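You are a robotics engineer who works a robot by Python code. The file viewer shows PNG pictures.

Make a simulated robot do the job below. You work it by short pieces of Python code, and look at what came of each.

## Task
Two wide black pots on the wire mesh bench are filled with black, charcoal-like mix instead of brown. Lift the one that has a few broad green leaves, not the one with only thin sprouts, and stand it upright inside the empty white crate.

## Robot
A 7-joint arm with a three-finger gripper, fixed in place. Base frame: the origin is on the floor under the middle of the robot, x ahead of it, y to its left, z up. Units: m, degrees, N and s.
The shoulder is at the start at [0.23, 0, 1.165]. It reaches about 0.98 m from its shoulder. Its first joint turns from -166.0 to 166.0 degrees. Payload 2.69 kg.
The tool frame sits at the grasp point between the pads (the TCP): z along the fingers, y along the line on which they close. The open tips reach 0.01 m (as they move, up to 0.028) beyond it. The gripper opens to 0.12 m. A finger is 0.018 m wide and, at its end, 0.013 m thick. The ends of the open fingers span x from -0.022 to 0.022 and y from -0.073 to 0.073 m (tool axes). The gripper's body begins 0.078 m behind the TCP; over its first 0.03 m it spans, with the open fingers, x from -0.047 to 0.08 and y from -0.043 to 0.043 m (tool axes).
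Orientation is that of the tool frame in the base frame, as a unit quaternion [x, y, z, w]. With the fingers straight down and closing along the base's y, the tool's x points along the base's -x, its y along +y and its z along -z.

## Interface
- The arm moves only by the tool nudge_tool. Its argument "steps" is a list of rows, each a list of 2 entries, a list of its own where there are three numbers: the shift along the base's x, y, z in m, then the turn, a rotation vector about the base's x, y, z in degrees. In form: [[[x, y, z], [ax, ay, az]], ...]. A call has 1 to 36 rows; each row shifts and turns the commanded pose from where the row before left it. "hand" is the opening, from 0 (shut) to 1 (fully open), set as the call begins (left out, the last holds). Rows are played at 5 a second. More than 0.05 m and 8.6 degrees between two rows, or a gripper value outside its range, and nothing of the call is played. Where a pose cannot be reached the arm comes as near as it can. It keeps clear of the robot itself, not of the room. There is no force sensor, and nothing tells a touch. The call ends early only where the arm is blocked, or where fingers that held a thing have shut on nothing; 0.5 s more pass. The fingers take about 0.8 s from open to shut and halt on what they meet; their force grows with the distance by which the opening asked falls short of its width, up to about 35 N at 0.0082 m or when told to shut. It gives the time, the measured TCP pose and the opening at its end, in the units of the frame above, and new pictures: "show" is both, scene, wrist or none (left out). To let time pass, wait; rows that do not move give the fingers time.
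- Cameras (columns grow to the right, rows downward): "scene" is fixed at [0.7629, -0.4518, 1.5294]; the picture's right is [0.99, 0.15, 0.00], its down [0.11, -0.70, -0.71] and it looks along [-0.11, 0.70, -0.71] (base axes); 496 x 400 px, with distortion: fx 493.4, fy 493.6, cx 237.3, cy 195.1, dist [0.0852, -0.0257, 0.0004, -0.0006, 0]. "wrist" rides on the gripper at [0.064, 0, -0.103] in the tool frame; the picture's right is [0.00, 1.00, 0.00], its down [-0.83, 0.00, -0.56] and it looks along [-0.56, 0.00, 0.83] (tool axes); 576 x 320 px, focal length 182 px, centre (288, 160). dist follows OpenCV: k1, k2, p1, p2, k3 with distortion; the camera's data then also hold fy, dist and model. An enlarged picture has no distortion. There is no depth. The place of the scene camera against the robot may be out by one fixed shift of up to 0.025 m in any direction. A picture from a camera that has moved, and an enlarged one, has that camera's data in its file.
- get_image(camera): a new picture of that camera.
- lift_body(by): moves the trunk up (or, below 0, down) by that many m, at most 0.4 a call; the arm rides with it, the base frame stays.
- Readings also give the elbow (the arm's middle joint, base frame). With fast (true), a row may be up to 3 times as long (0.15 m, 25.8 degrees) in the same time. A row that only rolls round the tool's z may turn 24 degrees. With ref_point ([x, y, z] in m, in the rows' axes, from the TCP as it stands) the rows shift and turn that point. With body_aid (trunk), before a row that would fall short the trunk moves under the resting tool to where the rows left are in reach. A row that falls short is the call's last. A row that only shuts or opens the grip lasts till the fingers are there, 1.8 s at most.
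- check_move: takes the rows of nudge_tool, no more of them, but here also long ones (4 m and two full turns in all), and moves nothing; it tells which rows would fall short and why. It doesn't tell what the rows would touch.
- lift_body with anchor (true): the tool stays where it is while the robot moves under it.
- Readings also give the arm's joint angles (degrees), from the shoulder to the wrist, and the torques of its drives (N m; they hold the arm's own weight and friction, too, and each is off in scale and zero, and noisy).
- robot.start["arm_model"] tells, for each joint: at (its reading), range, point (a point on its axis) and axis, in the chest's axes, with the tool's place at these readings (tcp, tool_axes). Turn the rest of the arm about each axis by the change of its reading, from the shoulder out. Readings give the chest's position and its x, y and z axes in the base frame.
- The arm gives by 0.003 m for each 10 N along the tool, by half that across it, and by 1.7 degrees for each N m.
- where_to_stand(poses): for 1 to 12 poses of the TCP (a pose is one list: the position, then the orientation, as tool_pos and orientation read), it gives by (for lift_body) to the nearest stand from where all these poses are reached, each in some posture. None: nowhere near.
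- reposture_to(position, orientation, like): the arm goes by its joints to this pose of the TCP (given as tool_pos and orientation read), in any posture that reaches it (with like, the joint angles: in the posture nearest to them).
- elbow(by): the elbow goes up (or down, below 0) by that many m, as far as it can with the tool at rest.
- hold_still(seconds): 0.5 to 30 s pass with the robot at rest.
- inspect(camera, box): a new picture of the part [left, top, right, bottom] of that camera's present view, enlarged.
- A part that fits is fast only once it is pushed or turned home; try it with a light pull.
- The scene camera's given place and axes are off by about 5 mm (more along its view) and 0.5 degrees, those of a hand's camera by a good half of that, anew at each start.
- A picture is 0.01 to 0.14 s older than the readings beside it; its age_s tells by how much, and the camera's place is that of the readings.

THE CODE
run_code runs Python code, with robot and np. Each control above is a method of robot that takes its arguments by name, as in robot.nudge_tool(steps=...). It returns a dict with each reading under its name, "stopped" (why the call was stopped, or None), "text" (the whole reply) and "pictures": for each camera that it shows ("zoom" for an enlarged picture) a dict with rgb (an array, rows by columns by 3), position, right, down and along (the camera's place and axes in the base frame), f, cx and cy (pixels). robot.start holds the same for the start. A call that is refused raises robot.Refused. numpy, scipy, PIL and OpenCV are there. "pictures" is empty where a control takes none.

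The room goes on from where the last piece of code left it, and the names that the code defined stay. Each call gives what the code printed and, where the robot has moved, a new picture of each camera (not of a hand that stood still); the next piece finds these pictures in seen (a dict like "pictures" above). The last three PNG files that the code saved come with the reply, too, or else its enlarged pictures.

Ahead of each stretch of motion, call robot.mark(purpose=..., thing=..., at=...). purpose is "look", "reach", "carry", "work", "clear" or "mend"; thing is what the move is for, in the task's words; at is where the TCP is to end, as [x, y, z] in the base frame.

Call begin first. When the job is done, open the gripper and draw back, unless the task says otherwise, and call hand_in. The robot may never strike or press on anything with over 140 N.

Request:
begin()

```text
The code runs in /workdir/runs/start0.
time_s: 0.0
tool_pos: [0.3416, 0.4154, 1.0601]
orientation: [0.001, 1.0, -0.001, 0.0]
width: 0.12
joint angles: [-55.6, 20.1, 23.1, 117.9, -11.2, 44.0, 85.6]
joint torques: [0.07, -15.19, 1.64, -5.66, 0.02, 0.0, -0.06]
elbow: [0.3121, 0.1472, 1.5231]
trunk travel left (down, up): [-0.462, 0.124]
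chest position: [0.2301, 0.0016, 1.1634]
chest axes: [[1.0, -0.0002, -0.0005], [0.0002, 1.0, -0.0009], [0.0005, 0.0009, 1.0]]
at 0 s; pictures: scene, wrist
```

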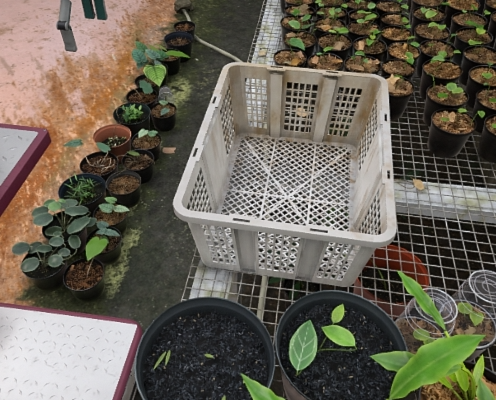

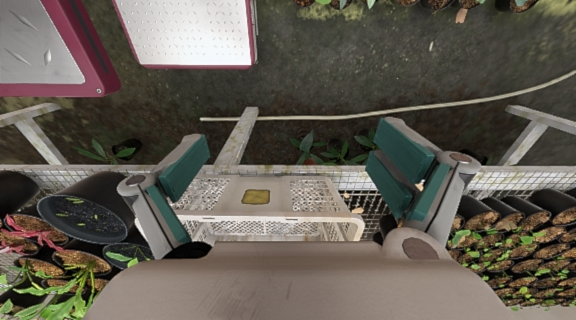

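```python
from PIL import Image
import json
print({k:v for k,v in robot.start.items() if k not in('pictures',)})
for c,p in robot.start['pictures'].items():
    print(c,{k:v for k,v in p.items() if k!='rgb'})
    Image.fromarray(p['rgb']).resize((p['rgb'].shape[1]*3,p['rgb'].shape[0]*3),Image.LANCZOS).save(c+'0.png')
```

```text
{'stopped': None, 'text': 'time_s: 0.0\ntool_pos: [0.3416, 0.4154, 1.0601]\norientation: [0.001, 1.0, -0.001, 0.0]\nwidth: 0.12\njoint angles: [-55.6, 20.1, 23.1, 117.9, -11.2, 44.0, 85.6]\njoint torques: [0.07, -15.19, 1.64, -5.66, 0.02, 0.0, -0.06]\nelbow: [0.3121, 0.1472, 1.5231]\ntrunk travel left (down, up): [-0.462, 0.124]\nchest position: [0.2301, 0.0016, 1.1634]\nchest axes: [[1.0, -0.0002, -0.0005], [0.0002, 1.0, -0.0009], [0.0005, 0.0009, 1.0]]', 'time_s': 0.0, 'tool_pos': [0.3416, 0.4154, 1.0601], 'orientation': [0.001, 1.0, -0.001, 0.0], 'width': 0.12, 'joint angles': [-55.6, 20.1, 23.1, 117.9, -11.2, 44.0, 85.6], 'joint torques': [0.07, -15.19, 1.64, -5.66, 0.02, 0.0, -0.06], 'elbow': [0.3121, 0.1472, 1.5231], 'trunk travel left (down, up)': [-0.462, 0.124], 'chest position': [0.2301, 0.0016, 1.1634], 'chest axes': [[1.0, -0.0002, -0.0005], [0.0002, 1.0, -0.0009], [0.0005, 0.0009, 1.0]], 'arm_model': {'at': [-55.61, 20.1, 23.11, 117.94, -11.19, 44.01, 85.56], 'range': [[-164.0, 164.0], [-84.0, 118.0], [-147.0, 147.0], [2.0, 147.0], [-164.0, 164.0], [-115.0, 115.0], [-172.0, 172.0]], 'point': [[-0.0005, -0.001, -0.1565], [-0.0005, -0.0011, 0.0013], [0.0223, 0.0322, 0.1119], [0.0817, 0.1458, 0.3576], [0.0973, 0.2495, 0.3039], [0.1101, 0.4135, 0.134], [0.1102, 0.4135, 0.064]], 'axis': [[0.0005, 0.0009, -1.0], [-0.8253, 0.5648, 0.0002], [0.1937, 0.2828, 0.9394], [-0.9673, 0.2151, 0.1347], [0.0541, 0.6933, -0.7186], [-0.997, 0.0776, -0.0003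], [0.0004, 0.0009, -1.0]], 'slides': [False, False, False, False, False, False, False], 'tcp': [0.1102, 0.4137, -0.1014], 'tool_axes': [[-1.0, 0.0001, -0.0004], [0.0001, 1.0, 0.0009], [0.0004, 0.0009, -1.0]]}}
scene {'position': array([ 0.7629, -0.4518,  1.5294]), 'right': array([0.9881, 0.154 , 0.    ]), 'down': array([ 0.109 , -0.6991, -0.7067]), 'along': array([-0.1088,  0.6982, -0.7075]), 'f': 493.4, 'cx': 237.3, 'cy': 195.1, 'fy': 493.6, 'dist': array([ 0.0852, -0.0257,  0.0004, -0.0006,  0.    ]), 'model': 'radial', 'age_s': 0.101}
wrist {'position': array([0.2773, 0.4151, 1.164 ]), 'right': array([-4.3e-03,  1.0e+00, -2.0e-04]), 'down': array([0.8323, 0.0036, 0.5542]), 'along': array([ 0.5542,  0.0023, -0.8323]), 'f': 181.6, 'cx': 288.0, 'cy': 160.0, 'age_s': 0.077}
at 0 s; pictures: scene0.png, wrist0.png
```

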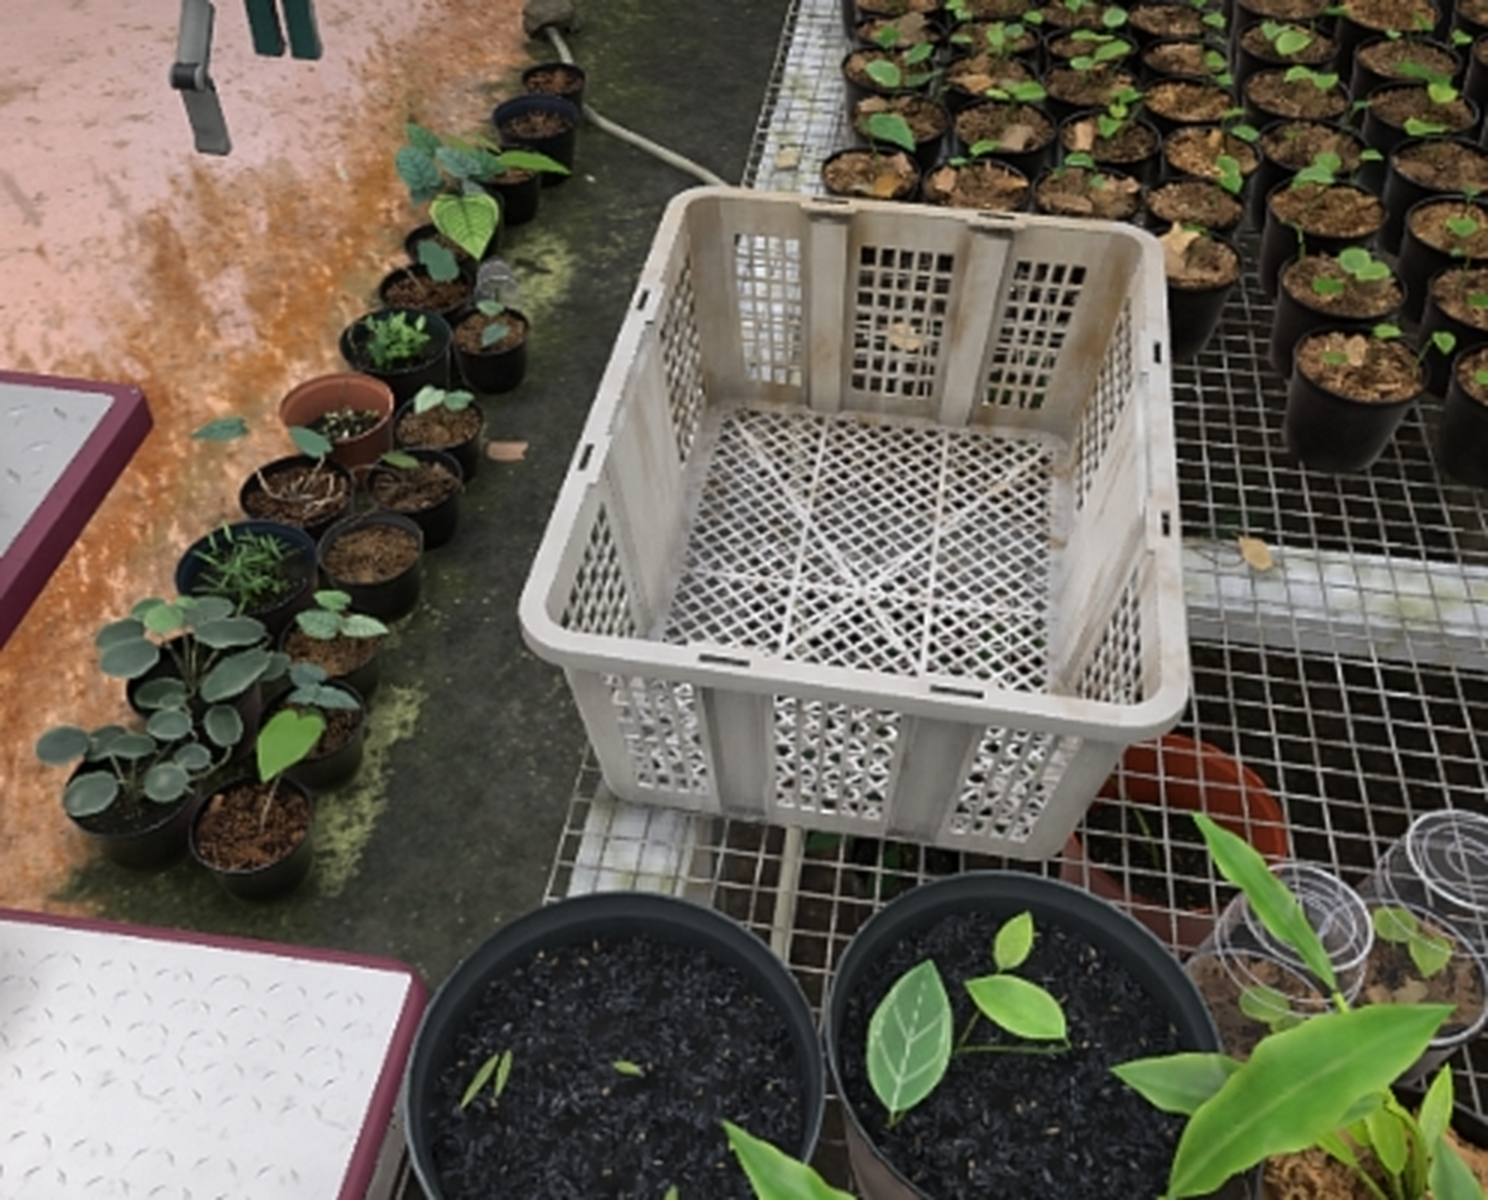

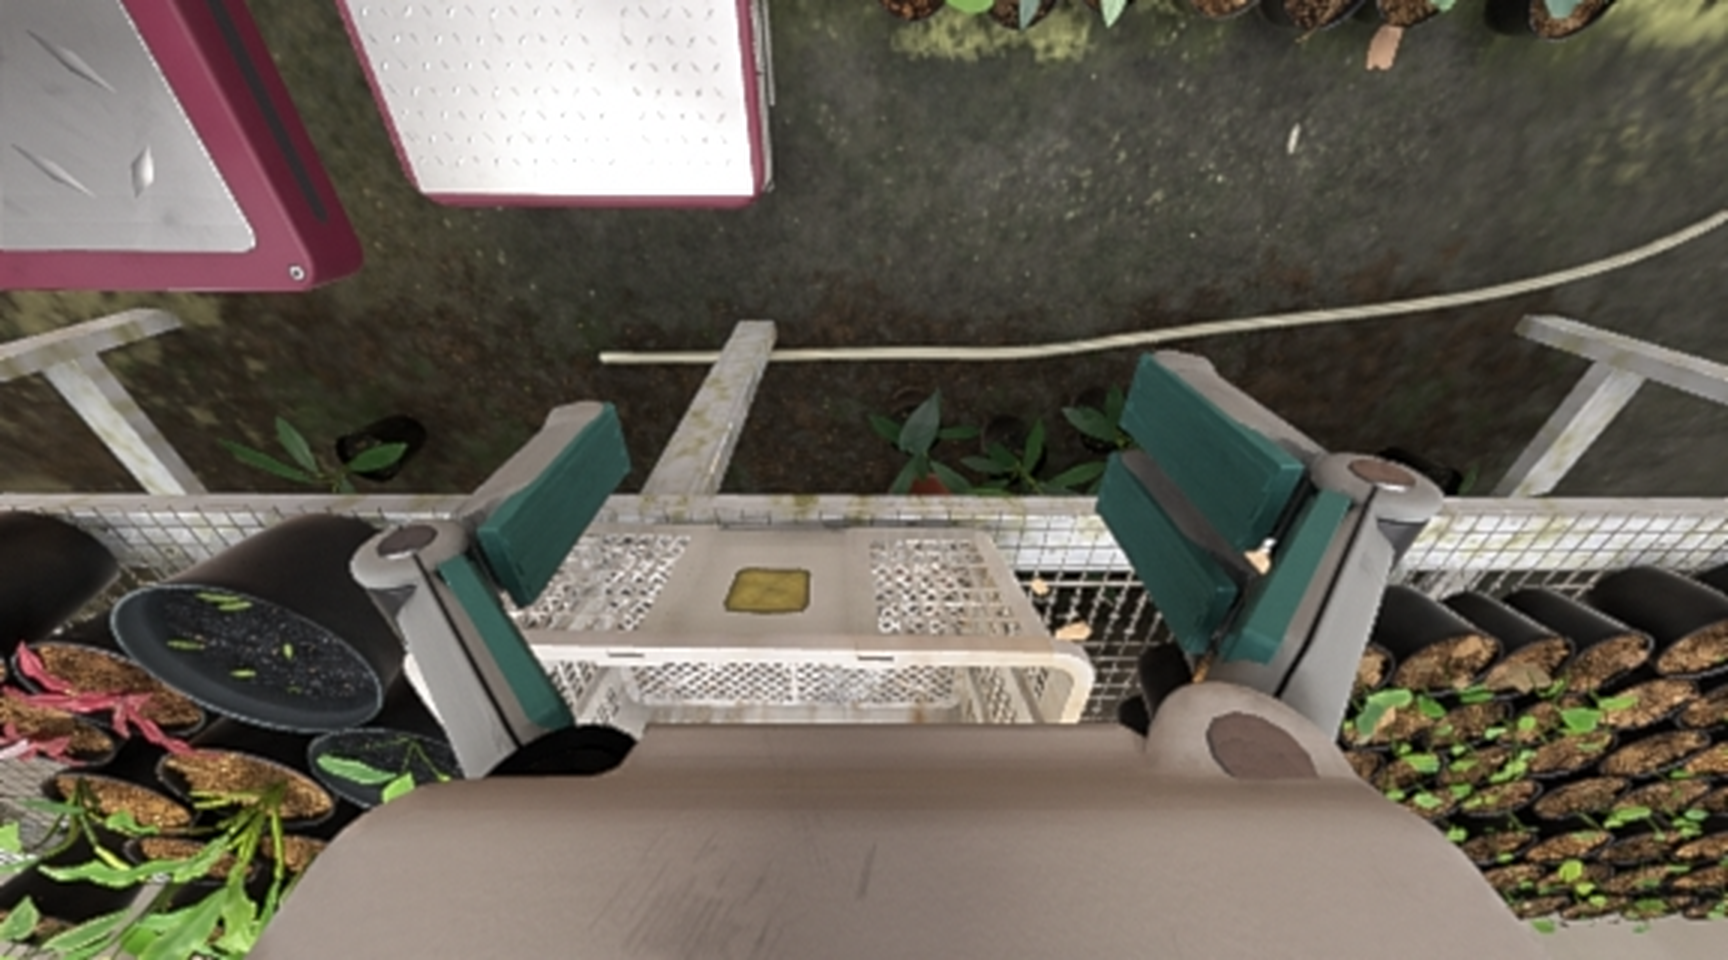

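```python
def zoom(cam,box,name):
    r=robot.inspect(camera=cam,box=box)
    p=r['pictures']['zoom']
    Image.fromarray(p['rgb']).save(name+'.png')
    print(name,p['rgb'].shape,{k:v for k,v in p.items() if k!='rgb'})
    return p
z1=zoom('scene',[260,270,440,400],'z1')
z2=zoom('wrist',[20,160,180,290],'z2')
z3=zoom('wrist',[120,150,380,260],'z3')
```

```text
z1 (394, 496, 3) {'position': array([ 0.7629, -0.4518,  1.5294]), 'right': array([0.9881, 0.154 , 0.    ]), 'down': array([ 0.109 , -0.6991, -0.7067]), 'along': array([-0.1088,  0.6982, -0.7075]), 'f': 1379.9, 'cx': -63.0, 'cy': -174.8, 'age_s': 0.101}
z2 (320, 576, 3) {'position': array([0.2773, 0.4151, 1.164 ]), 'right': array([-4.3e-03,  1.0e+00, -2.0e-04]), 'down': array([0.8323, 0.0036, 0.5542]), 'along': array([ 0.5542,  0.0023, -0.8323]), 'f': 447.0, 'cx': 708.9, 'cy': 0.0, 'age_s': 0.077}
z3 (320, 576, 3) {'position': array([0.2773, 0.4151, 1.164 ]), 'right': array([-4.3e-03,  1.0e+00, -2.0e-04]), 'down': array([0.8323, 0.0036, 0.5542]), 'along': array([ 0.5542,  0.0023, -0.8323]), 'f': 402.3, 'cx': 372.2, 'cy': 60.3, 'age_s': 0.077}
at 0 s; pictures: z1.png, z2.png, z3.png
```

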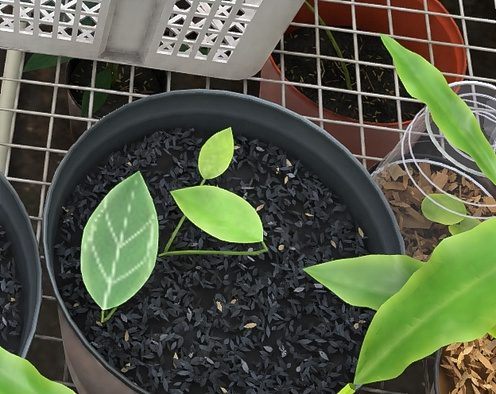

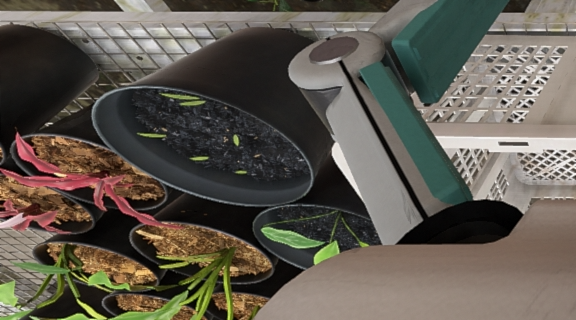

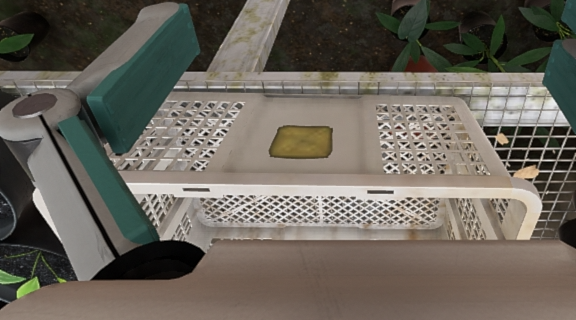

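```python
import cv2
from scipy.optimize import least_squares
from scipy.spatial.transform import Rotation as R
S0=robot.start['pictures']['scene'];W0=robot.start['pictures']['wrist']
def ray(p,u,v):
    if 'dist' in p:
        K=np.array([[p['f'],0,p['cx']],[0,p.get('fy',p['f']),p['cy']],[0,0,1]])
        x,y=cv2.undistortPoints(np.array([[[u,v]]],float),K,np.array(p['dist']))[0,0]
    else: x,y=(u-p['cx'])/p['f'],(v-p['cy'])/p['f']
    d=np.array(p['along'])+x*np.array(p['right'])+y*np.array(p['down'])
    return np.array(p['position']),d/np.linalg.norm(d)
def proj(p,X):
    X=np.atleast_2d(X)-p['position']
    z=X@p['along'];x=X@p['right']/z;y=X@p['down']/z
    if 'dist' in p:
        k1,k2,p1,p2,k3=p['dist'];r2=x*x+y*y;s=1+k1*r2+k2*r2*r2+k3*r2**3
        x,y=x*s+2*p1*x*y+p2*(r2+2*x*x),y*s+p1*(r2+2*y*y)+2*p2*x*y
    return np.c_[p['f']*x+p['cx'],p.get('fy',p['f'])*y+p['cy']]
def tri(*obs):
    A=np.zeros((3,3));b=np.zeros(3);rs=[ray(*o) for o in obs]
    for o,d in rs:
        M=np.eye(3)-np.outer(d,d);A+=M;b+=M@o
    X=np.linalg.solve(A,b)
    return X.round(4),[round(float(np.linalg.norm(np.cross(X-o,d))),4) for o,d in rs]
def onz(p,u,v,z):
    o,d=ray(p,u,v);return (o+d*(z-o[2])/d[2]).round(4)
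def s3(u,v):return (S0,(u+.5)/3-.5,(v+.5)/3-.5)
def w3(u,v):return (W0,(u+.5)/3-.5,(v+.5)/3-.5)
print('slot1',tri(s3(586,457),(z3,196,190)))
print('slot2',tri(s3(644,298),(z3,380,192)))
print('leaf tip',tri((z1,139,171),(z2,325,243)),tri((z1,103,310),(z2,261,230)))
print('sprout',tri(s3(627,1069),(z2,236,140)))
z4=zoom('scene',[120,280,290,400],'z4')
z5=zoom('scene',[165,50,405,300],'z5')
z6=zoom('wrist',[90,225,170,285],'z6')
```

```text
slot1 (array([0.575 , 0.2537, 0.9232]), [0.0048, 0.0048])
slot2 (array([0.5774, 0.423 , 0.9268]), [0.0008, 0.0008])
leaf tip (array([ 0.8136, -0.0452,  0.8778]), [0.0057, 0.0057]) (array([ 0.8008, -0.1222,  0.8695]), [0.0059, 0.0059])
sprout (array([ 0.6728, -0.1057,  0.8401]), [0.0074, 0.0074])
z4 (394, 496, 3) {'position': array([ 0.7629, -0.4518,  1.5294]), 'right': array([0.9881, 0.154 , 0.    ]), 'down': array([ 0.109 , -0.6991, -0.7067]), 'along': array([-0.1088,  0.6982, -0.7075]), 'f': 1448.9, 'cx': 341.7, 'cy': -203.3, 'age_s': 0.101}
z5 (394, 496, 3) {'position': array([ 0.7629, -0.4518,  1.5294]), 'right': array([0.9881, 0.154 , 0.    ]), 'down': array([ 0.109 , -0.6991, -0.7067]), 'along': array([-0.1088,  0.6982, -0.7075]), 'f': 783.4, 'cx': 173.1, 'cy': 228.5, 'age_s': 0.101}
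z6 (320, 576, 3) {'position': array([0.2773, 0.4151, 1.164 ]), 'right': array([-4.3e-03,  1.0e+00, -2.0e-04]), 'down': array([0.8323, 0.0036, 0.5542]), 'along': array([ 0.5542,  0.0023, -0.8323]), 'f': 968.4, 'cx': 1130.7, 'cy': -346.7, 'age_s': 0.077}
at 0 s; pictures: z4.png, z5.png, z6.png
```

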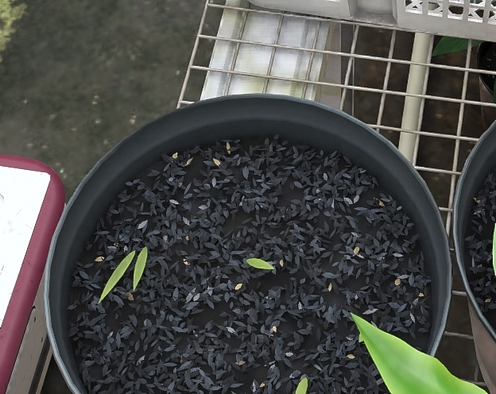

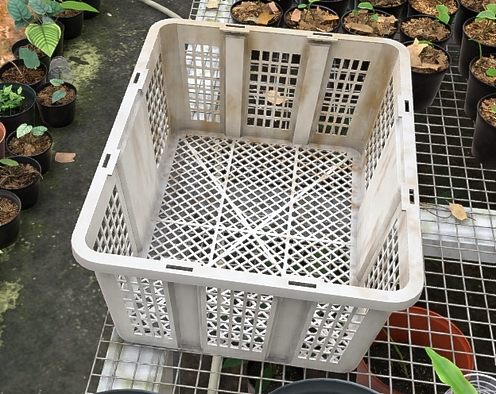

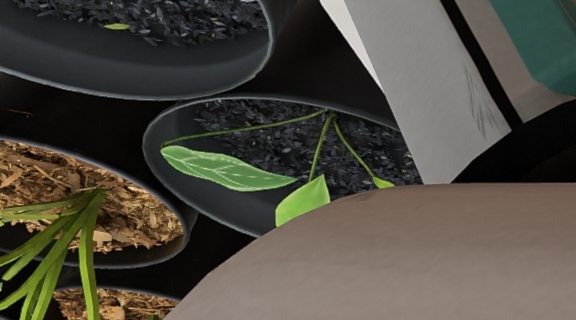

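```python
A_s=[(z1,*q) for q in [(43,230),(48,190),(70,148),(100,120),(140,98),(200,89),(260,98),(310,121),(350,152),(385,196),(404,245),(50,277),(75,330),(110,370)]]
A_w=[(z6,*q) for q in [(143,143),(150,123),(180,102),(240,94),(300,99),(350,110),(390,124),(152,170),(180,200),(220,223),(255,236)]]
B_s=[(z4,*q) for q in [(45,290),(53,235),(80,183),(130,133),(190,104),(255,94),(320,105),(380,133),(425,183),(447,240),(451,290),(440,340),(52,345),(68,385)]]
B_w=[(z2,*q) for q in [(92,113),(100,96),(130,86),(180,90),(230,107),(280,135),(305,160),(313,182),(302,199),(270,206),(220,201),(170,185),(125,160),(100,135)]]
pairs=[(s3(586,457),(z3,196,190)),(s3(644,298),(z3,380,192)),((z1,139,171),(z6,297,179)),((z1,103,310),(z6,161,150)),((z1,170,192),(z6,323,175)),((z4,260,264),(z2,236,140))]
def circ_res(c,obs,sh):
    out=[]
    for p,u,v in obs:
        o,d=ray(p,u,v);o=o+sh
        t=(c[2]-o[2])/d[2];X=o+d*t
        n=X[:2]-c[:2];r=np.linalg.norm(n);n/=r
        tang=np.array([-n[1],n[0],0]);m=np.cross(tang,d);m/=np.linalg.norm(m)
        out.append((r-c[3])*abs(m[:2]@n))
    return out
def res(x):
    sh=x[:3];a=x[3:7];b=x[7:11]
    r=circ_res(a,A_s,sh)+circ_res(a,A_w,0)+circ_res(b,B_s,sh)+circ_res(b,B_w,0)
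    for s,w in pairs:
        o1,d1=ray(*s);o2,d2=ray(*w);n=np.cross(d1,d2);n/=np.linalg.norm(n);r.append((o1+sh-o2)@n)
    return np.r_[r,sh*0.1]
s=least_squares(res,[0,0,0,.87,-.08,.86,.12,.66,-.1,.86,.12]);print(s.x.round(4));print((s.fun*1000).round(1))
z7=zoom('scene',[40,0,130,70],'z7')
print(proj(z7,[[0.3416,0.4154-.06,1.0501],[0.3416,0.4154+.06,1.0501]]))
```

```text
[ 0.0148  0.0074 -0.0115  0.8704 -0.0707  0.8555  0.0942  0.6811 -0.1186
  0.8569  0.0989]
[-0.4  0.3  0.1 -0.4  0.3 -0.   0.2 -0.2 -0.2  0.  -0.3 -0.6 -0.3 -0.
 -0.2 -0.3  0.7  0.3  0.3  0.4  0.4  0.2  1.   0.8 -0.  -0.6  0.2  0.1
  0.3 -0.1 -0.4 -1.1  0.2 -0.2 -0.6 -0.3 -0.4 -0.4  0.2  0.1  1.1  0.8
 -0.1 -1.4 -1.2 -0.5  1.5  2.5 -0.1 -0.9 -0.7 -0.2 -0.2  0.7 -2.4  0.4
 -0.4  1.1 -0.5  1.5  0.7 -1.1]
z7 (394, 496, 3) {'position': array([ 0.7629, -0.4518,  1.5294]), 'right': array([0.9881, 0.154 , 0.    ]), 'down': array([ 0.109 , -0.6991, -0.7067]), 'along': array([-0.1088,  0.6982, -0.7075]), 'f': 2772.6, 'cx': 1089.2, 'cy': 1082.1, 'age_s': 0.101}
[[235.73399327 288.45079758]
 [354.63631898 127.54628759]]
at 0 s; pictures: z7.png
```

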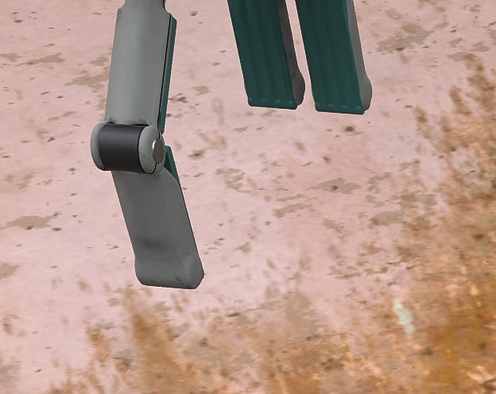

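```python
def res2(x):
    sh=x[:3];r=list(res(x))
    for X,uv in [([0.3416,0.4754,1.0501],(305,109))]:
        o,d=ray(z7,*uv);r+=list(np.cross(np.array(X)-o-sh,d)*0.5)
    return r
s=least_squares(res2,s.x);print(s.x.round(4));SH=s.x[:3]
def fix(p):
    q=dict(p);q['position']=p['position']+SH;return q
S=fix(S0);Z5=fix(z5);Z1=fix(z1)
def s3(u,v):return (S,(u+.5)/3-.5,(v+.5)/3-.5)
print('slot1',tri(s3(586,457),(z3,196,190)))
print('slot2',tri(s3(644,298),(z3,380,192)))
zr=0.922
for n,q in dict(L1=(586,457),L2=(644,298),N1=(724,661),N2=(957,692),R1=(1166,522),R2=(1158,351),F1=(830,201),F2=(998,216)).items(): print(n,onz(*s3(*q),zr))
for z in (0.68,0.70,0.72,0.74):
    print(z,[onz(Z5,*q,z)[:2] for q in [(178,135),(357,152),(130,343),(350,372)]], [onz(z3,*q,z)[:2] for q in [(265,95),(455,97),(300,72)]],[onz(Z5,*q,z)[:2] for q in [(87,390),(195,0)]])
z8=zoom('scene',[350,250,496,400],'z8')
z9=zoom('wrist',[0,230,140,320],'z9')
```

```text
[ 0.0137  0.009  -0.0117  0.8692 -0.0695  0.8562  0.094   0.6801 -0.1173
  0.8576  0.0987]
slot1 (array([0.5881, 0.251 , 0.9173]), [0.0003, 0.0003])
slot2 (array([0.5914, 0.4245, 0.918 ]), [0.0013, 0.0013])
L1 [0.5894 0.2452 0.922 ]
L2 [0.593  0.4207 0.922 ]
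N1 [0.6997 0.0895 0.922 ]
N2 [0.8249 0.0868 0.922 ]
R1 [0.9409 0.2392 0.922 ]
R2 [0.945  0.4108 0.922 ]
F1 [0.7093 0.569  0.922 ]
F2 [0.836 0.566 0.922]
0.68 [array([0.6211, 0.6092]), array([0.9242, 0.6102]), array([0.6244, 0.1642]), array([0.911 , 0.1626])] [array([0.6642, 0.2523]), array([0.6669, 0.5441]), array([0.6208, 0.3101])] [array([0.5852, 0.0846]), array([0.5878, 1.0716])]
0.7 [array([0.6248, 0.5841]), array([0.9206, 0.5851]), array([0.6281, 0.1497]), array([0.9077, 0.1482])] [array([0.6483, 0.259 ]), array([0.6508, 0.5388]), array([0.6066, 0.3144])] [array([0.5897, 0.072 ]), array([0.5923, 1.0354])]
0.72 [array([0.6285, 0.559 ]), array([0.9171, 0.5599]), array([0.6317, 0.1353]), array([0.9045, 0.1337])] [array([0.6323, 0.2658]), array([0.6347, 0.5335]), array([0.5924, 0.3188])] [array([0.5943, 0.0594]), array([0.5968, 0.9993])]
0.74 [array([0.6323, 0.5339]), array([0.9136, 0.5348]), array([0.6353, 0.1208]), array([0.9013, 0.1193])] [array([0.6163, 0.2725]), array([0.6186, 0.5281]), array([0.5782, 0.3231])] [array([0.5989, 0.0468]), array([0.6013, 0.9631])]
z8 (394, 496, 3) {'position': array([ 0.7629, -0.4518,  1.5294]), 'right': array([0.9881, 0.154 , 0.    ]), 'down': array([ 0.109 , -0.6991, -0.7067]), 'along': array([-0.1088,  0.6982, -0.7075]), 'f': 1318.1, 'cx': -187.9, 'cy': -143.7, 'age_s': 0.101}
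z9 (320, 576, 3) {'position': array([0.2773, 0.4151, 1.164 ]), 'right': array([-4.3e-03,  1.0e+00, -2.0e-04]), 'down': array([0.8323, 0.0036, 0.5542]), 'along': array([ 0.5542,  0.0023, -0.8323]), 'f': 645.6, 'cx': 1024.0, 'cy': -248.9, 'age_s': 0.077}
at 0 s; pictures: z8.png, z9.png
```

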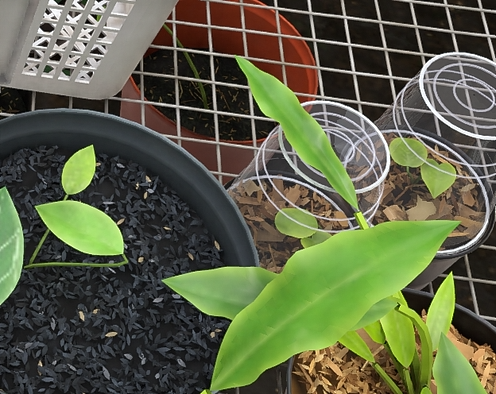

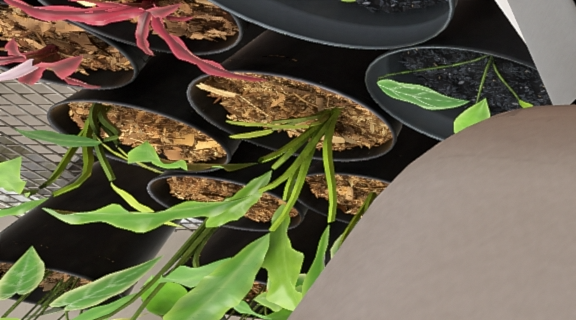

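```python
from PIL import ImageDraw
A=s.x[3:7].copy();B=s.x[7:11].copy()
def circle(cx,cy,z,r,n=90):
    t=np.linspace(0,2*np.pi,n);return np.c_[cx+r*np.cos(t),cy+r*np.sin(t),np.full(n,z)]
def overlay(p,curves,name,k=2):
    im=Image.fromarray(p['rgb']).resize((p['rgb'].shape[1]*k,p['rgb'].shape[0]*k),Image.LANCZOS)
    im=im.point(lambda v:int(255*(v/255)**0.65));d=ImageDraw.Draw(im)
    for X,c in curves:
        for u,v in (proj(p,X)+.5)*k-.5: d.ellipse([u-1,v-1,u+1,v+1],fill=c)
    im.save(name)
cur=[]
for c in (A,B):
    cur+=[(circle(*c),'red'),(circle(c[0],c[1],c[2]-.028,c[3]-.008),'yellow'),(circle(c[0],c[1],.72,c[3]*.8),'cyan')]
overlay(Z1,cur,'o1.png');overlay(z2,cur,'o2.png')
for n,a,b in [('bigtip',(139,171),(297,179)),('bigbase',(103,310),(161,150)),('midtip',(170,192),(323,175)),('root',(160,255),(331,112)),('smallbase',(205,180),(374,178))]:
    print(n,tri((Z1,*a),(z6,*b)))
```

```text
bigtip (array([ 0.8224, -0.0476,  0.8771]), [0.0002, 0.0002])
bigbase (array([ 0.8092, -0.1229,  0.8684]), [0.0002, 0.0002])
midtip (array([ 0.8404, -0.0499,  0.865 ]), [0.0005, 0.0005])
root (array([ 0.8388, -0.0684,  0.8289]), [0.001, 0.001])
smallbase (array([ 0.8597, -0.0344,  0.8563]), [0.0007, 0.0007])
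at 0 s; pictures: o1.png, o2.png
```

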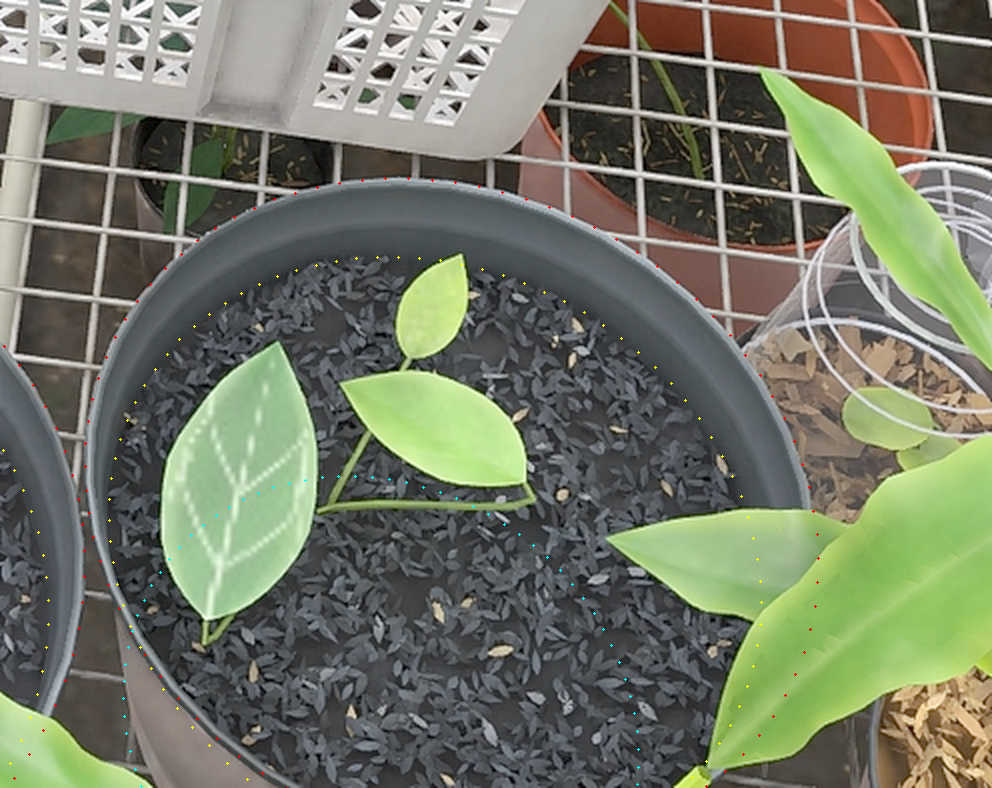

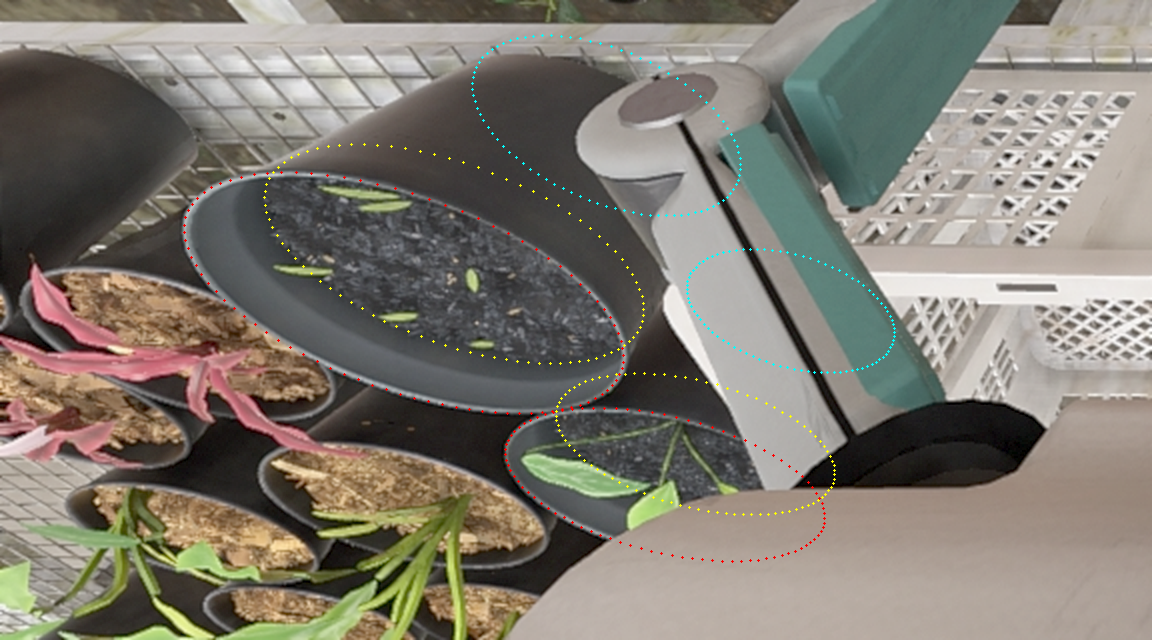

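```python
from scipy.interpolate import CubicSpline, PchipInterpolator
from scipy.spatial.transform import Slerp
def toolR(ang,lean):
    a=np.radians(ang);l=np.radians(lean);rad=np.array([np.cos(a),np.sin(a),0]);Z=np.array([0,0,1.])
    z=-np.cos(l)*Z-np.sin(l)*rad;y=np.cos(l)*rad-np.sin(l)*Z
    return R.from_matrix(np.c_[np.cross(y,z),y,z])
cmd={'p':np.array(robot.start['tool_pos']),'R':R.from_quat(robot.start['orientation'])}
def plan(pts,Rend,n,p0=None,R0=None,rspan=(0,1)):
    p0=cmd['p'] if p0 is None else p0;R0=cmd['R'] if R0 is None else R0
    P=np.vstack([p0]+list(pts));d=np.r_[0,np.cumsum(np.linalg.norm(np.diff(P,axis=0),axis=1)+1e-9)]
    f=PchipInterpolator(d/d[-1],P)
    t=np.linspace(0,1,n+1);u=(1-np.cos(np.pi*t))/2
    X=f(u);w=np.clip((u-rspan[0])/(rspan[1]-rspan[0]),0,1)
    Rs=Slerp([0,1],R.concatenate([R0,Rend]))(w)
    rows=[[(X[i+1]-X[i]).tolist(),(Rs[i+1]*Rs[i].inv()).as_rotvec(degrees=True).tolist()] for i in range(n)]
    return rows,X
def go(pts,Rend,n,hand=None,rspan=(0,1),**kw):
    rows,X=plan(pts,Rend,n,rspan=rspan)
    if hand is not None: kw['hand']=hand
    r=robot.nudge_tool(steps=rows,**kw)
    cmd['p']=X[-1].copy();cmd['R']=Rend
    print(r['text']);return r
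ANG=127;LEAN=7
rad=np.array([np.cos(np.radians(ANG)),np.sin(np.radians(ANG)),0])
Rg=toolR(ANG,LEAN);rim=A[:3]+rad*0.0925
pre=rim-Rg.apply([0,0,1])*0.075
print(rim,pre)
wp=[[0.56,0.20,1.04],[0.74,0.05,1.0],pre]
rows,X=plan(wp,Rg,24,rspan=(0,.85));print(X.round(3))
print(robot.check_move(steps=rows)['text'])
place=np.array([0.767,0.33,0.862])+rad*0.0925
q=Rg.as_quat().tolist()
print(robot.where_to_stand(poses=[list(p)+q for p in (rim,rim+[0,0,.26],place,place+[0,0,.26])])['text'])
```

```text
[0.81351224 0.00432579 0.85619087] [0.80801153 0.01162548 0.93063183]
[[0.342 0.415 1.06 ]
 [0.344 0.413 1.06 ]
 [0.349 0.407 1.06 ]
 [0.359 0.397 1.06 ]
 [0.372 0.383 1.059]
 [0.388 0.366 1.058]
 [0.408 0.346 1.057]
 [0.43  0.323 1.055]
 [0.455 0.299 1.053]
 [0.482 0.272 1.05 ]
 [0.511 0.245 1.046]
 [0.542 0.217 1.042]
 [0.573 0.188 1.038]
 [0.605 0.159 1.034]
 [0.638 0.13  1.028]
 [0.669 0.104 1.022]
 [0.698 0.08  1.015]
 [0.724 0.061 1.006]
 [0.746 0.046 0.997]
 [0.765 0.034 0.982]
 [0.781 0.026 0.966]
 [0.793 0.019 0.951]
 [0.801 0.015 0.94 ]
 [0.806 0.012 0.933]
 [0.808 0.012 0.931]]
every row is in reach
by: -0.1
at 0 s; pictures: scene, wrist
```

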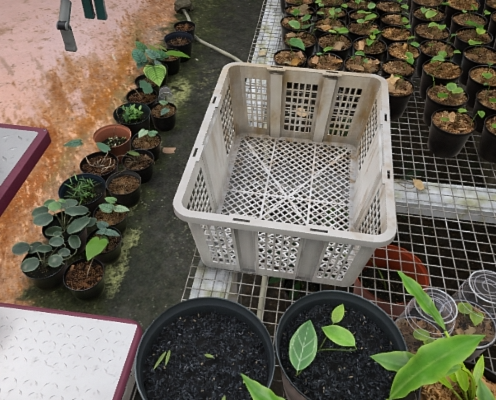

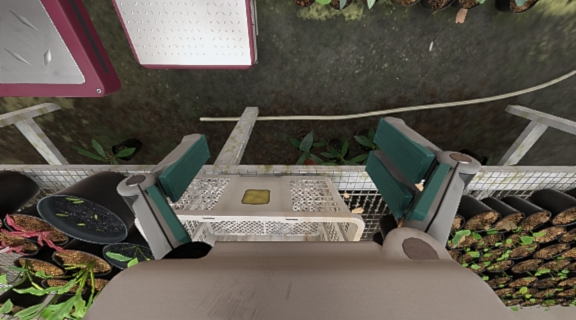

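```python
def longrows(seq):
    p,Rr=cmd['p'],cmd['R'];out=[]
    for P,Q in seq:
        P=np.array(P);out.append([(P-p).tolist(),(Q*Rr.inv()).as_rotvec(degrees=True).tolist()]);p,Rr=P,Q
    return out
for p in (rim,rim+[0,0,.26],place,place+[0,0,.26]): print(p,robot.where_to_stand(poses=[list(p)+q])['text'])
for lean in (7,20,30):
    R2=toolR(ANG,lean)
    print(lean,robot.check_move(steps=longrows([(pre,Rg),(rim,Rg),(rim+[0,0,.27],R2),(place+[0,0,.26],R2),(place,R2)]))['text'])
```

```text
[0.81351224 0.00432579 0.85619087] by: 0.0
[0.81351224 0.00432579 1.11619087] by: 0.0
[0.71133211 0.40387378 0.862     ] by: -0.1
[0.71133211 0.40387378 1.122     ] by: -0.1
7 every row is in reach
20 every row is in reach
30 every row is in reach
at 0 s; pictures: scene, wrist
```

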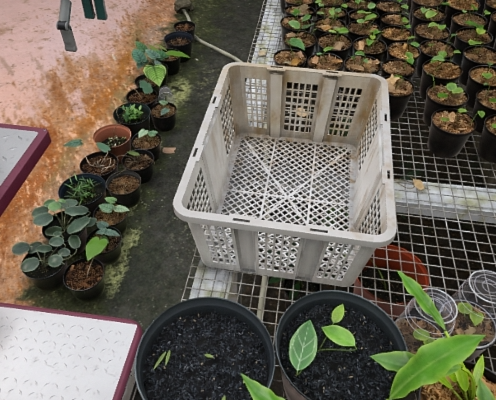

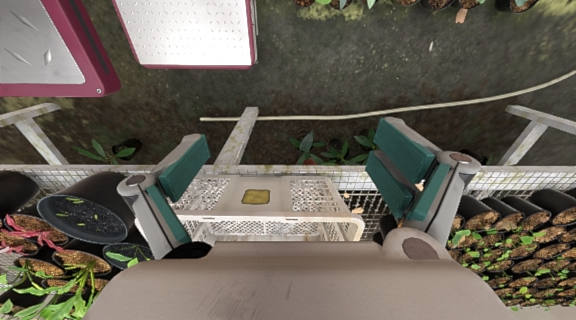

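```python
THING='wide black pot with a few broad green leaves'
robot.mark(purpose='reach',thing=THING,at=rim.tolist())
r=go(wp,Rg,24,hand=0.27,rspan=(0,.85))
r_pre=r
za=zoom('wrist',[180,60,400,240],'za')
zb=zoom('scene',[220,180,420,380],'zb')
```

```text
time_s: 5.8
tool_pos: [0.8077, 0.0104, 0.9308]
orientation: [-0.316, 0.947, -0.058, 0.018]
width: 0.0325
joint angles: [3.9, 46.5, 10.5, 94.3, -22.2, 37.8, -16.5]
joint torques: [0.38, -23.08, 1.74, -5.44, -0.06, -0.03, -0.08]
elbow: [0.5401, -0.0133, 1.4069]
joints allow a turn about the tool's z of: [250.0, -180.0]
trunk travel left (down, up): [-0.462, 0.124]
chest position: [0.2313, -0.0002, 1.1643]
chest axes: [[1.0, 0.0, -0.0008], [0.0, 1.0, -0.0002], [0.0008, 0.0002, 1.0]]
za (320, 576, 3) {'position': array([ 0.7486, -0.0192,  1.0344]), 'right': array([-0.6005,  0.7904, -0.121 ]), 'down': array([0.6222, 0.5569, 0.5502]), 'along': array([ 0.5023,  0.2551, -0.8262]), 'f': 322.8, 'cx': 284.4, 'cy': 177.8, 'age_s': 0.094}
zb (394, 496, 3) {'position': array([ 0.7629, -0.4518,  1.5294]), 'right': array([0.9881, 0.154 , 0.    ]), 'down': array([ 0.109 , -0.6991, -0.7067]), 'along': array([-0.1088,  0.6982, -0.7075]), 'f': 983.6, 'cx': 84.9, 'cy': 30.0, 'age_s': 0.085}
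at 6 s; pictures: scene, wrist, za.png, zb.png
```

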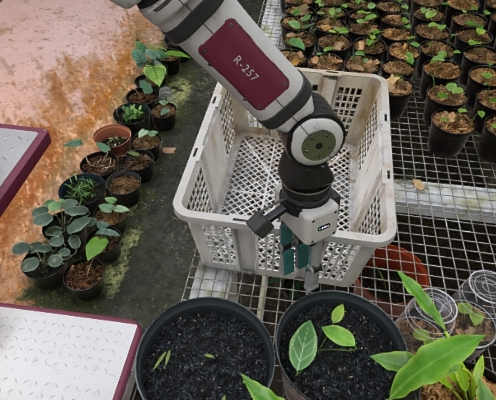

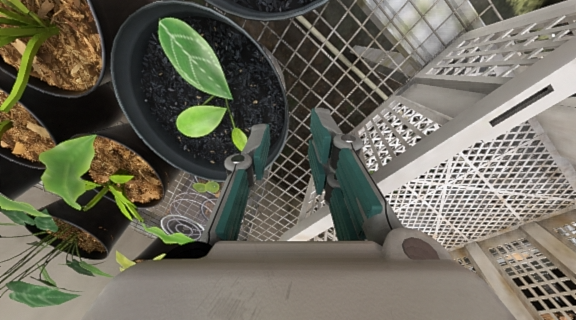

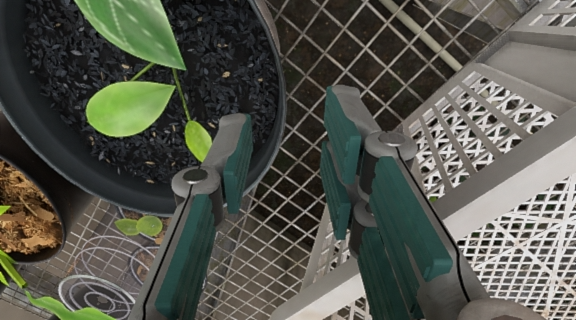

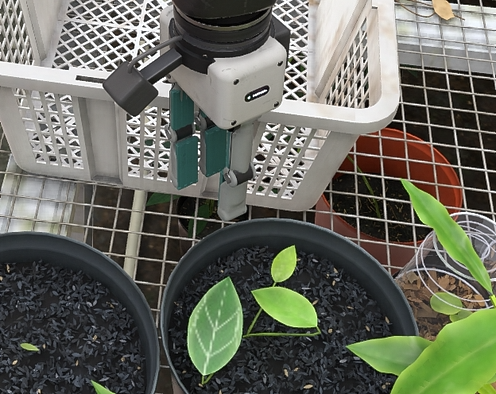

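```python
W1=seen['wrist'];S1=fix(seen['scene'])
zc=zoom('wrist',[90,0,330,190],'zc')
cur=[(circle(*A),'red'),(circle(A[0],A[1],A[2]-.03,A[3]-.008),'yellow'),(circle(*B),'red'),(rim[None],'cyan')]
overlay(zc,cur,'o1.png',3)
overlay(W1,cur,'o2.png',3)
Rm=R.from_quat(r['orientation']);pm=np.array(r['tool_pos'])
tips=pm+Rm.apply([[x,y,.028] for x,y in [(-.009,-.016),(.009,-.016),(-.009,-.029),(.009,-.029),(-.022,.016),(.022,.016)]])
zd=zoom('scene',[265,225,345,305],'zd')
overlay(fix(zd),[(tips,'red')],'o3.png',2)
```

```text
zc (320, 576, 3) {'position': array([ 0.7486, -0.0192,  1.0344]), 'right': array([-0.6005,  0.7904, -0.121 ]), 'down': array([0.6222, 0.5569, 0.5502]), 'along': array([ 0.5023,  0.2551, -0.8262]), 'f': 305.8, 'cx': 419.4, 'cy': 269.5, 'age_s': 0.094}
zd (394, 496, 3) {'position': array([ 0.7629, -0.4518,  1.5294]), 'right': array([0.9881, 0.154 , 0.    ]), 'down': array([ 0.109 , -0.6991, -0.7067]), 'along': array([-0.1088,  0.6982, -0.7075]), 'f': 2444.7, 'cx': -86.2, 'cy': -147.6, 'age_s': 0.085}
at 6 s; pictures: o2.png, zd.png, o3.png
```

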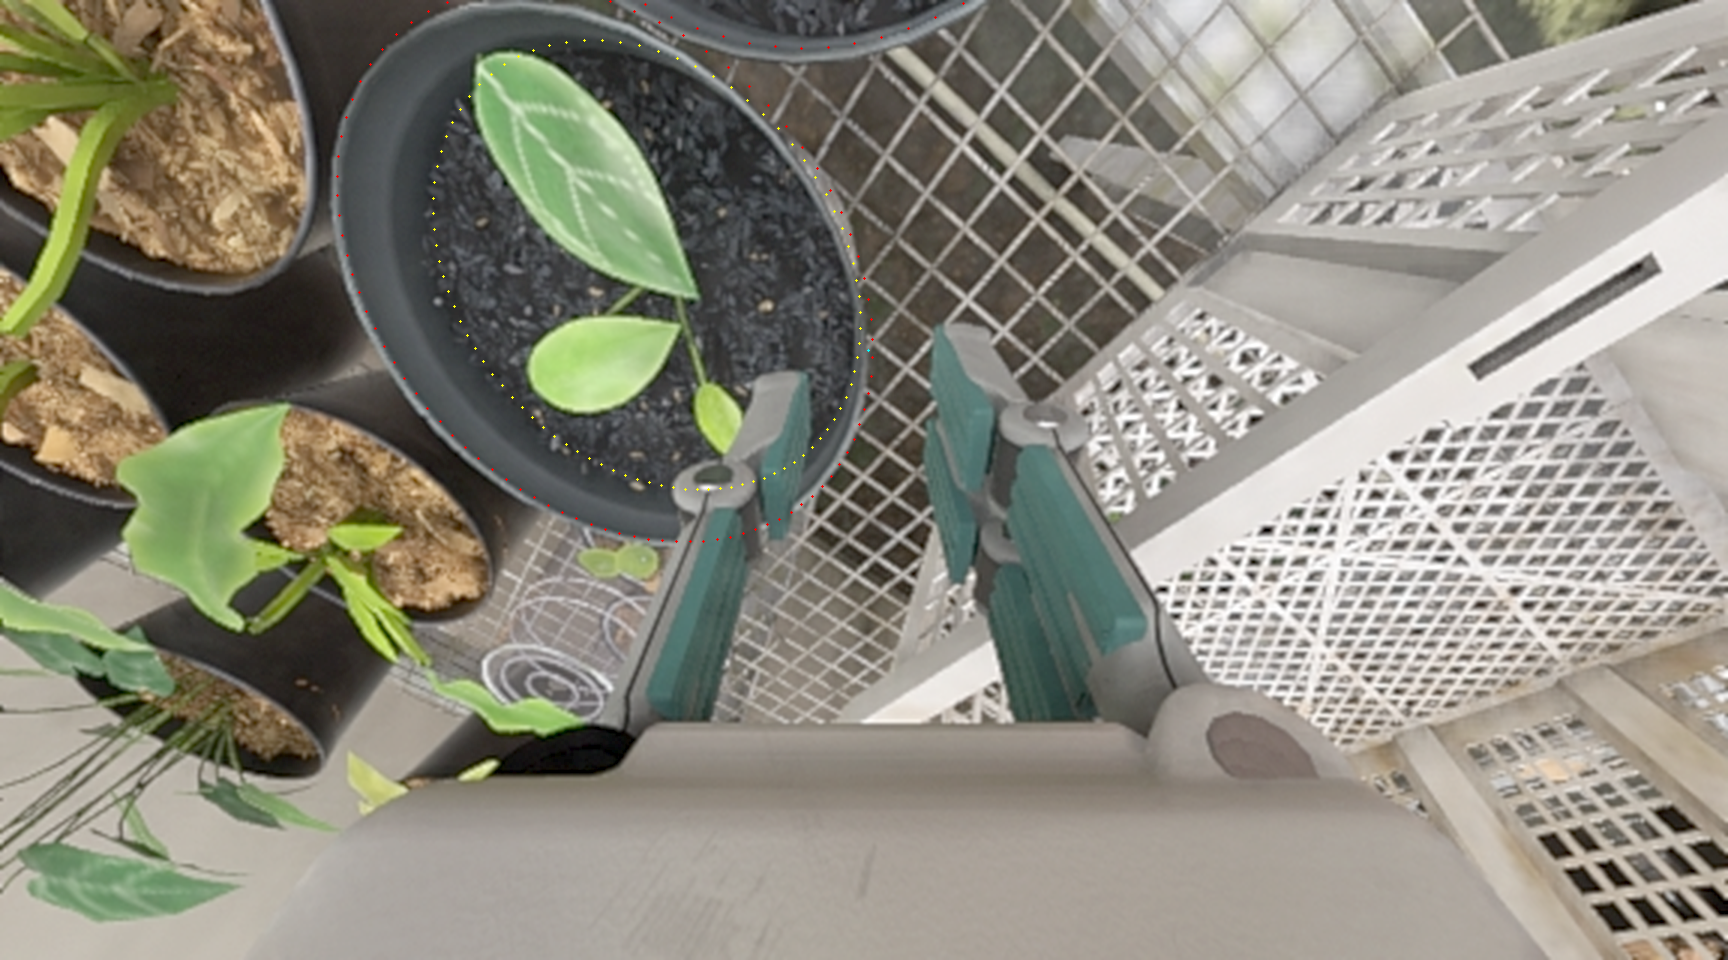

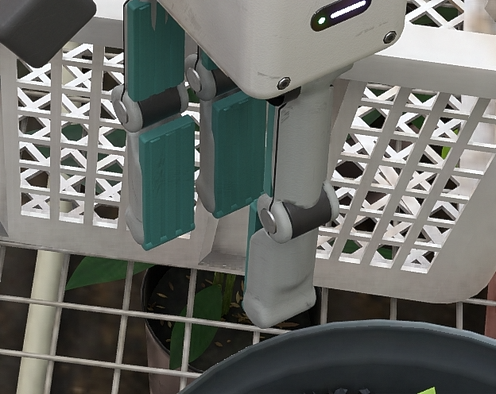

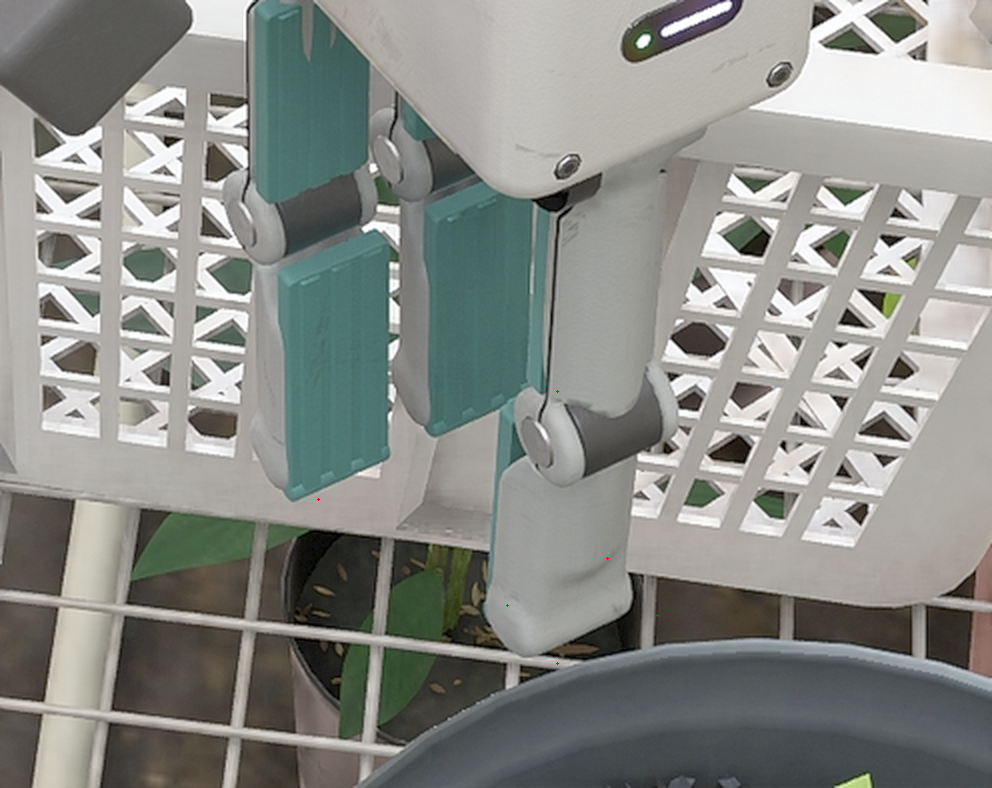

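```python
def k3(p,u,v,k=3):return (p,(u+.5)/k-.5,(v+.5)/k-.5)
A_w1=[k3(W1,*q) for q in [(333,200),(345,115),(390,45),(490,1),(600,15),(720,85),(790,158),(845,250),(865,340),(856,430),(660,541),(570,520),(480,465),(400,380),(352,295)]]
ftips=[(pm+Rm.apply([.022,.016,.027]),k3(zd,292,500,2)),(pm+Rm.apply([0,-.028,.027]),k3(zd,578,636,2))]
def res3(x):
    sh=x[:3];a=x[3:7]
    r=circ_res(a,A_s,sh)+list(np.array(circ_res(a,A_w,0))*.3)+circ_res(a,A_w1,0)
    for X,ob in ftips:
        o,d=ray(*ob);r+=list(np.cross(X-o-sh,d)*0.7)
    return np.r_[r,(sh-SH)*.1]
s3_=least_squares(res3,np.r_[SH,A]);print(s3_.x.round(4),(s3_.fun*1000).round(1))
SH0=SH.copy();SH=s3_.x[:3];A=s3_.x[3:7];Z1=fix(z1)
for n,a,b in [('chip1',(258,328),(766,305)),('chip2',(722,465),(636,484)),('chip3',(438,611),(650,215)),('bigtip',(277,342),(697,297)),('midtip',(341,383),(680,325)),('bigbase',(207,619),(480,62)),('smallbase',(409,359),(703,383)),('nbr tip',(607,538),(288,406))]:
    print(n,tri(k3(Z1,*a,2),k3(W1,*b)))
print('long leaf',tri((fix(z8),236,57),k3(W1,585,722)))
soil_w=[k3(W1,*q) for q in [(428,220),(433,290),(470,375),(540,445),(620,485),(450,110),(600,50)]]
soil_s=[k3(Z1,*q,2) for q in [(370,257),(290,268),(200,322),(140,400),(520,282),(600,330),(700,420)]]
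def r4(x):
    c=[A[0],A[1],x[0],x[1]];return circ_res(c,soil_w,0)+circ_res(c,soil_s,0)
s4=least_squares(r4,[.826,.086]);print(s4.x,(s4.fun*1000).round(1))
Image.fromarray(zc['rgb']).resize((1728,960),Image.LANCZOS).point(lambda v:int(255*(v/255)**0.65)).save('o1.png')
```

```text
[ 0.0171  0.0074 -0.0102  0.8728 -0.0702  0.856   0.0941] [-0.2  0.4  0.3 -0.2  0.5  0.2  0.4  0.1  0.   0.3 -0.  -0.5 -0.2  0.1
  0.3  0.5  0.9  0.6  0.5  0.5  0.4  0.1  0.2  0.  -0.3  0.4  0.4  0.4
  0.2 -0.4 -1.2 -1.1  0.   0.1  1.1 -1.5 -0.5 -0.6 -0.2  0.7 -1.1  0.3
  0.2 -1.2  0.1 -0.   0.3 -0.2  0.2]
chip1 (array([ 0.8221, -0.0319,  0.8569]), [0.0007, 0.0007])
chip2 (array([ 0.9505, -0.0386,  0.8293]), [0.0005, 0.0005])
chip3 (array([ 0.8618, -0.0875,  0.8047]), [0.0172, 0.0172])
bigtip (array([ 0.8256, -0.0479,  0.8767]), [0.0002, 0.0002])
midtip (array([ 0.8437, -0.0503,  0.8647]), [0.0, 0.0])
bigbase (array([ 0.8127, -0.1234,  0.8686]), [0.0003, 0.0003])
smallbase (array([ 0.8624, -0.0352,  0.8565]), [0.0, 0.0])
nbr tip (array([ 0.9009, -0.1151,  0.9219]), [0.0006, 0.0006])
long leaf (array([9.364e-01, 2.000e-04, 9.476e-01]), [0.0042, 0.0042])
[0.83176609 0.0847626 ] [-1.9  0.1  2.2  1.5  0.   1.   1.2 -0.6  0.7 -0.1 -0.  -1.  -2.4 -0.4]
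at 6 s; pictures: o1.png
```

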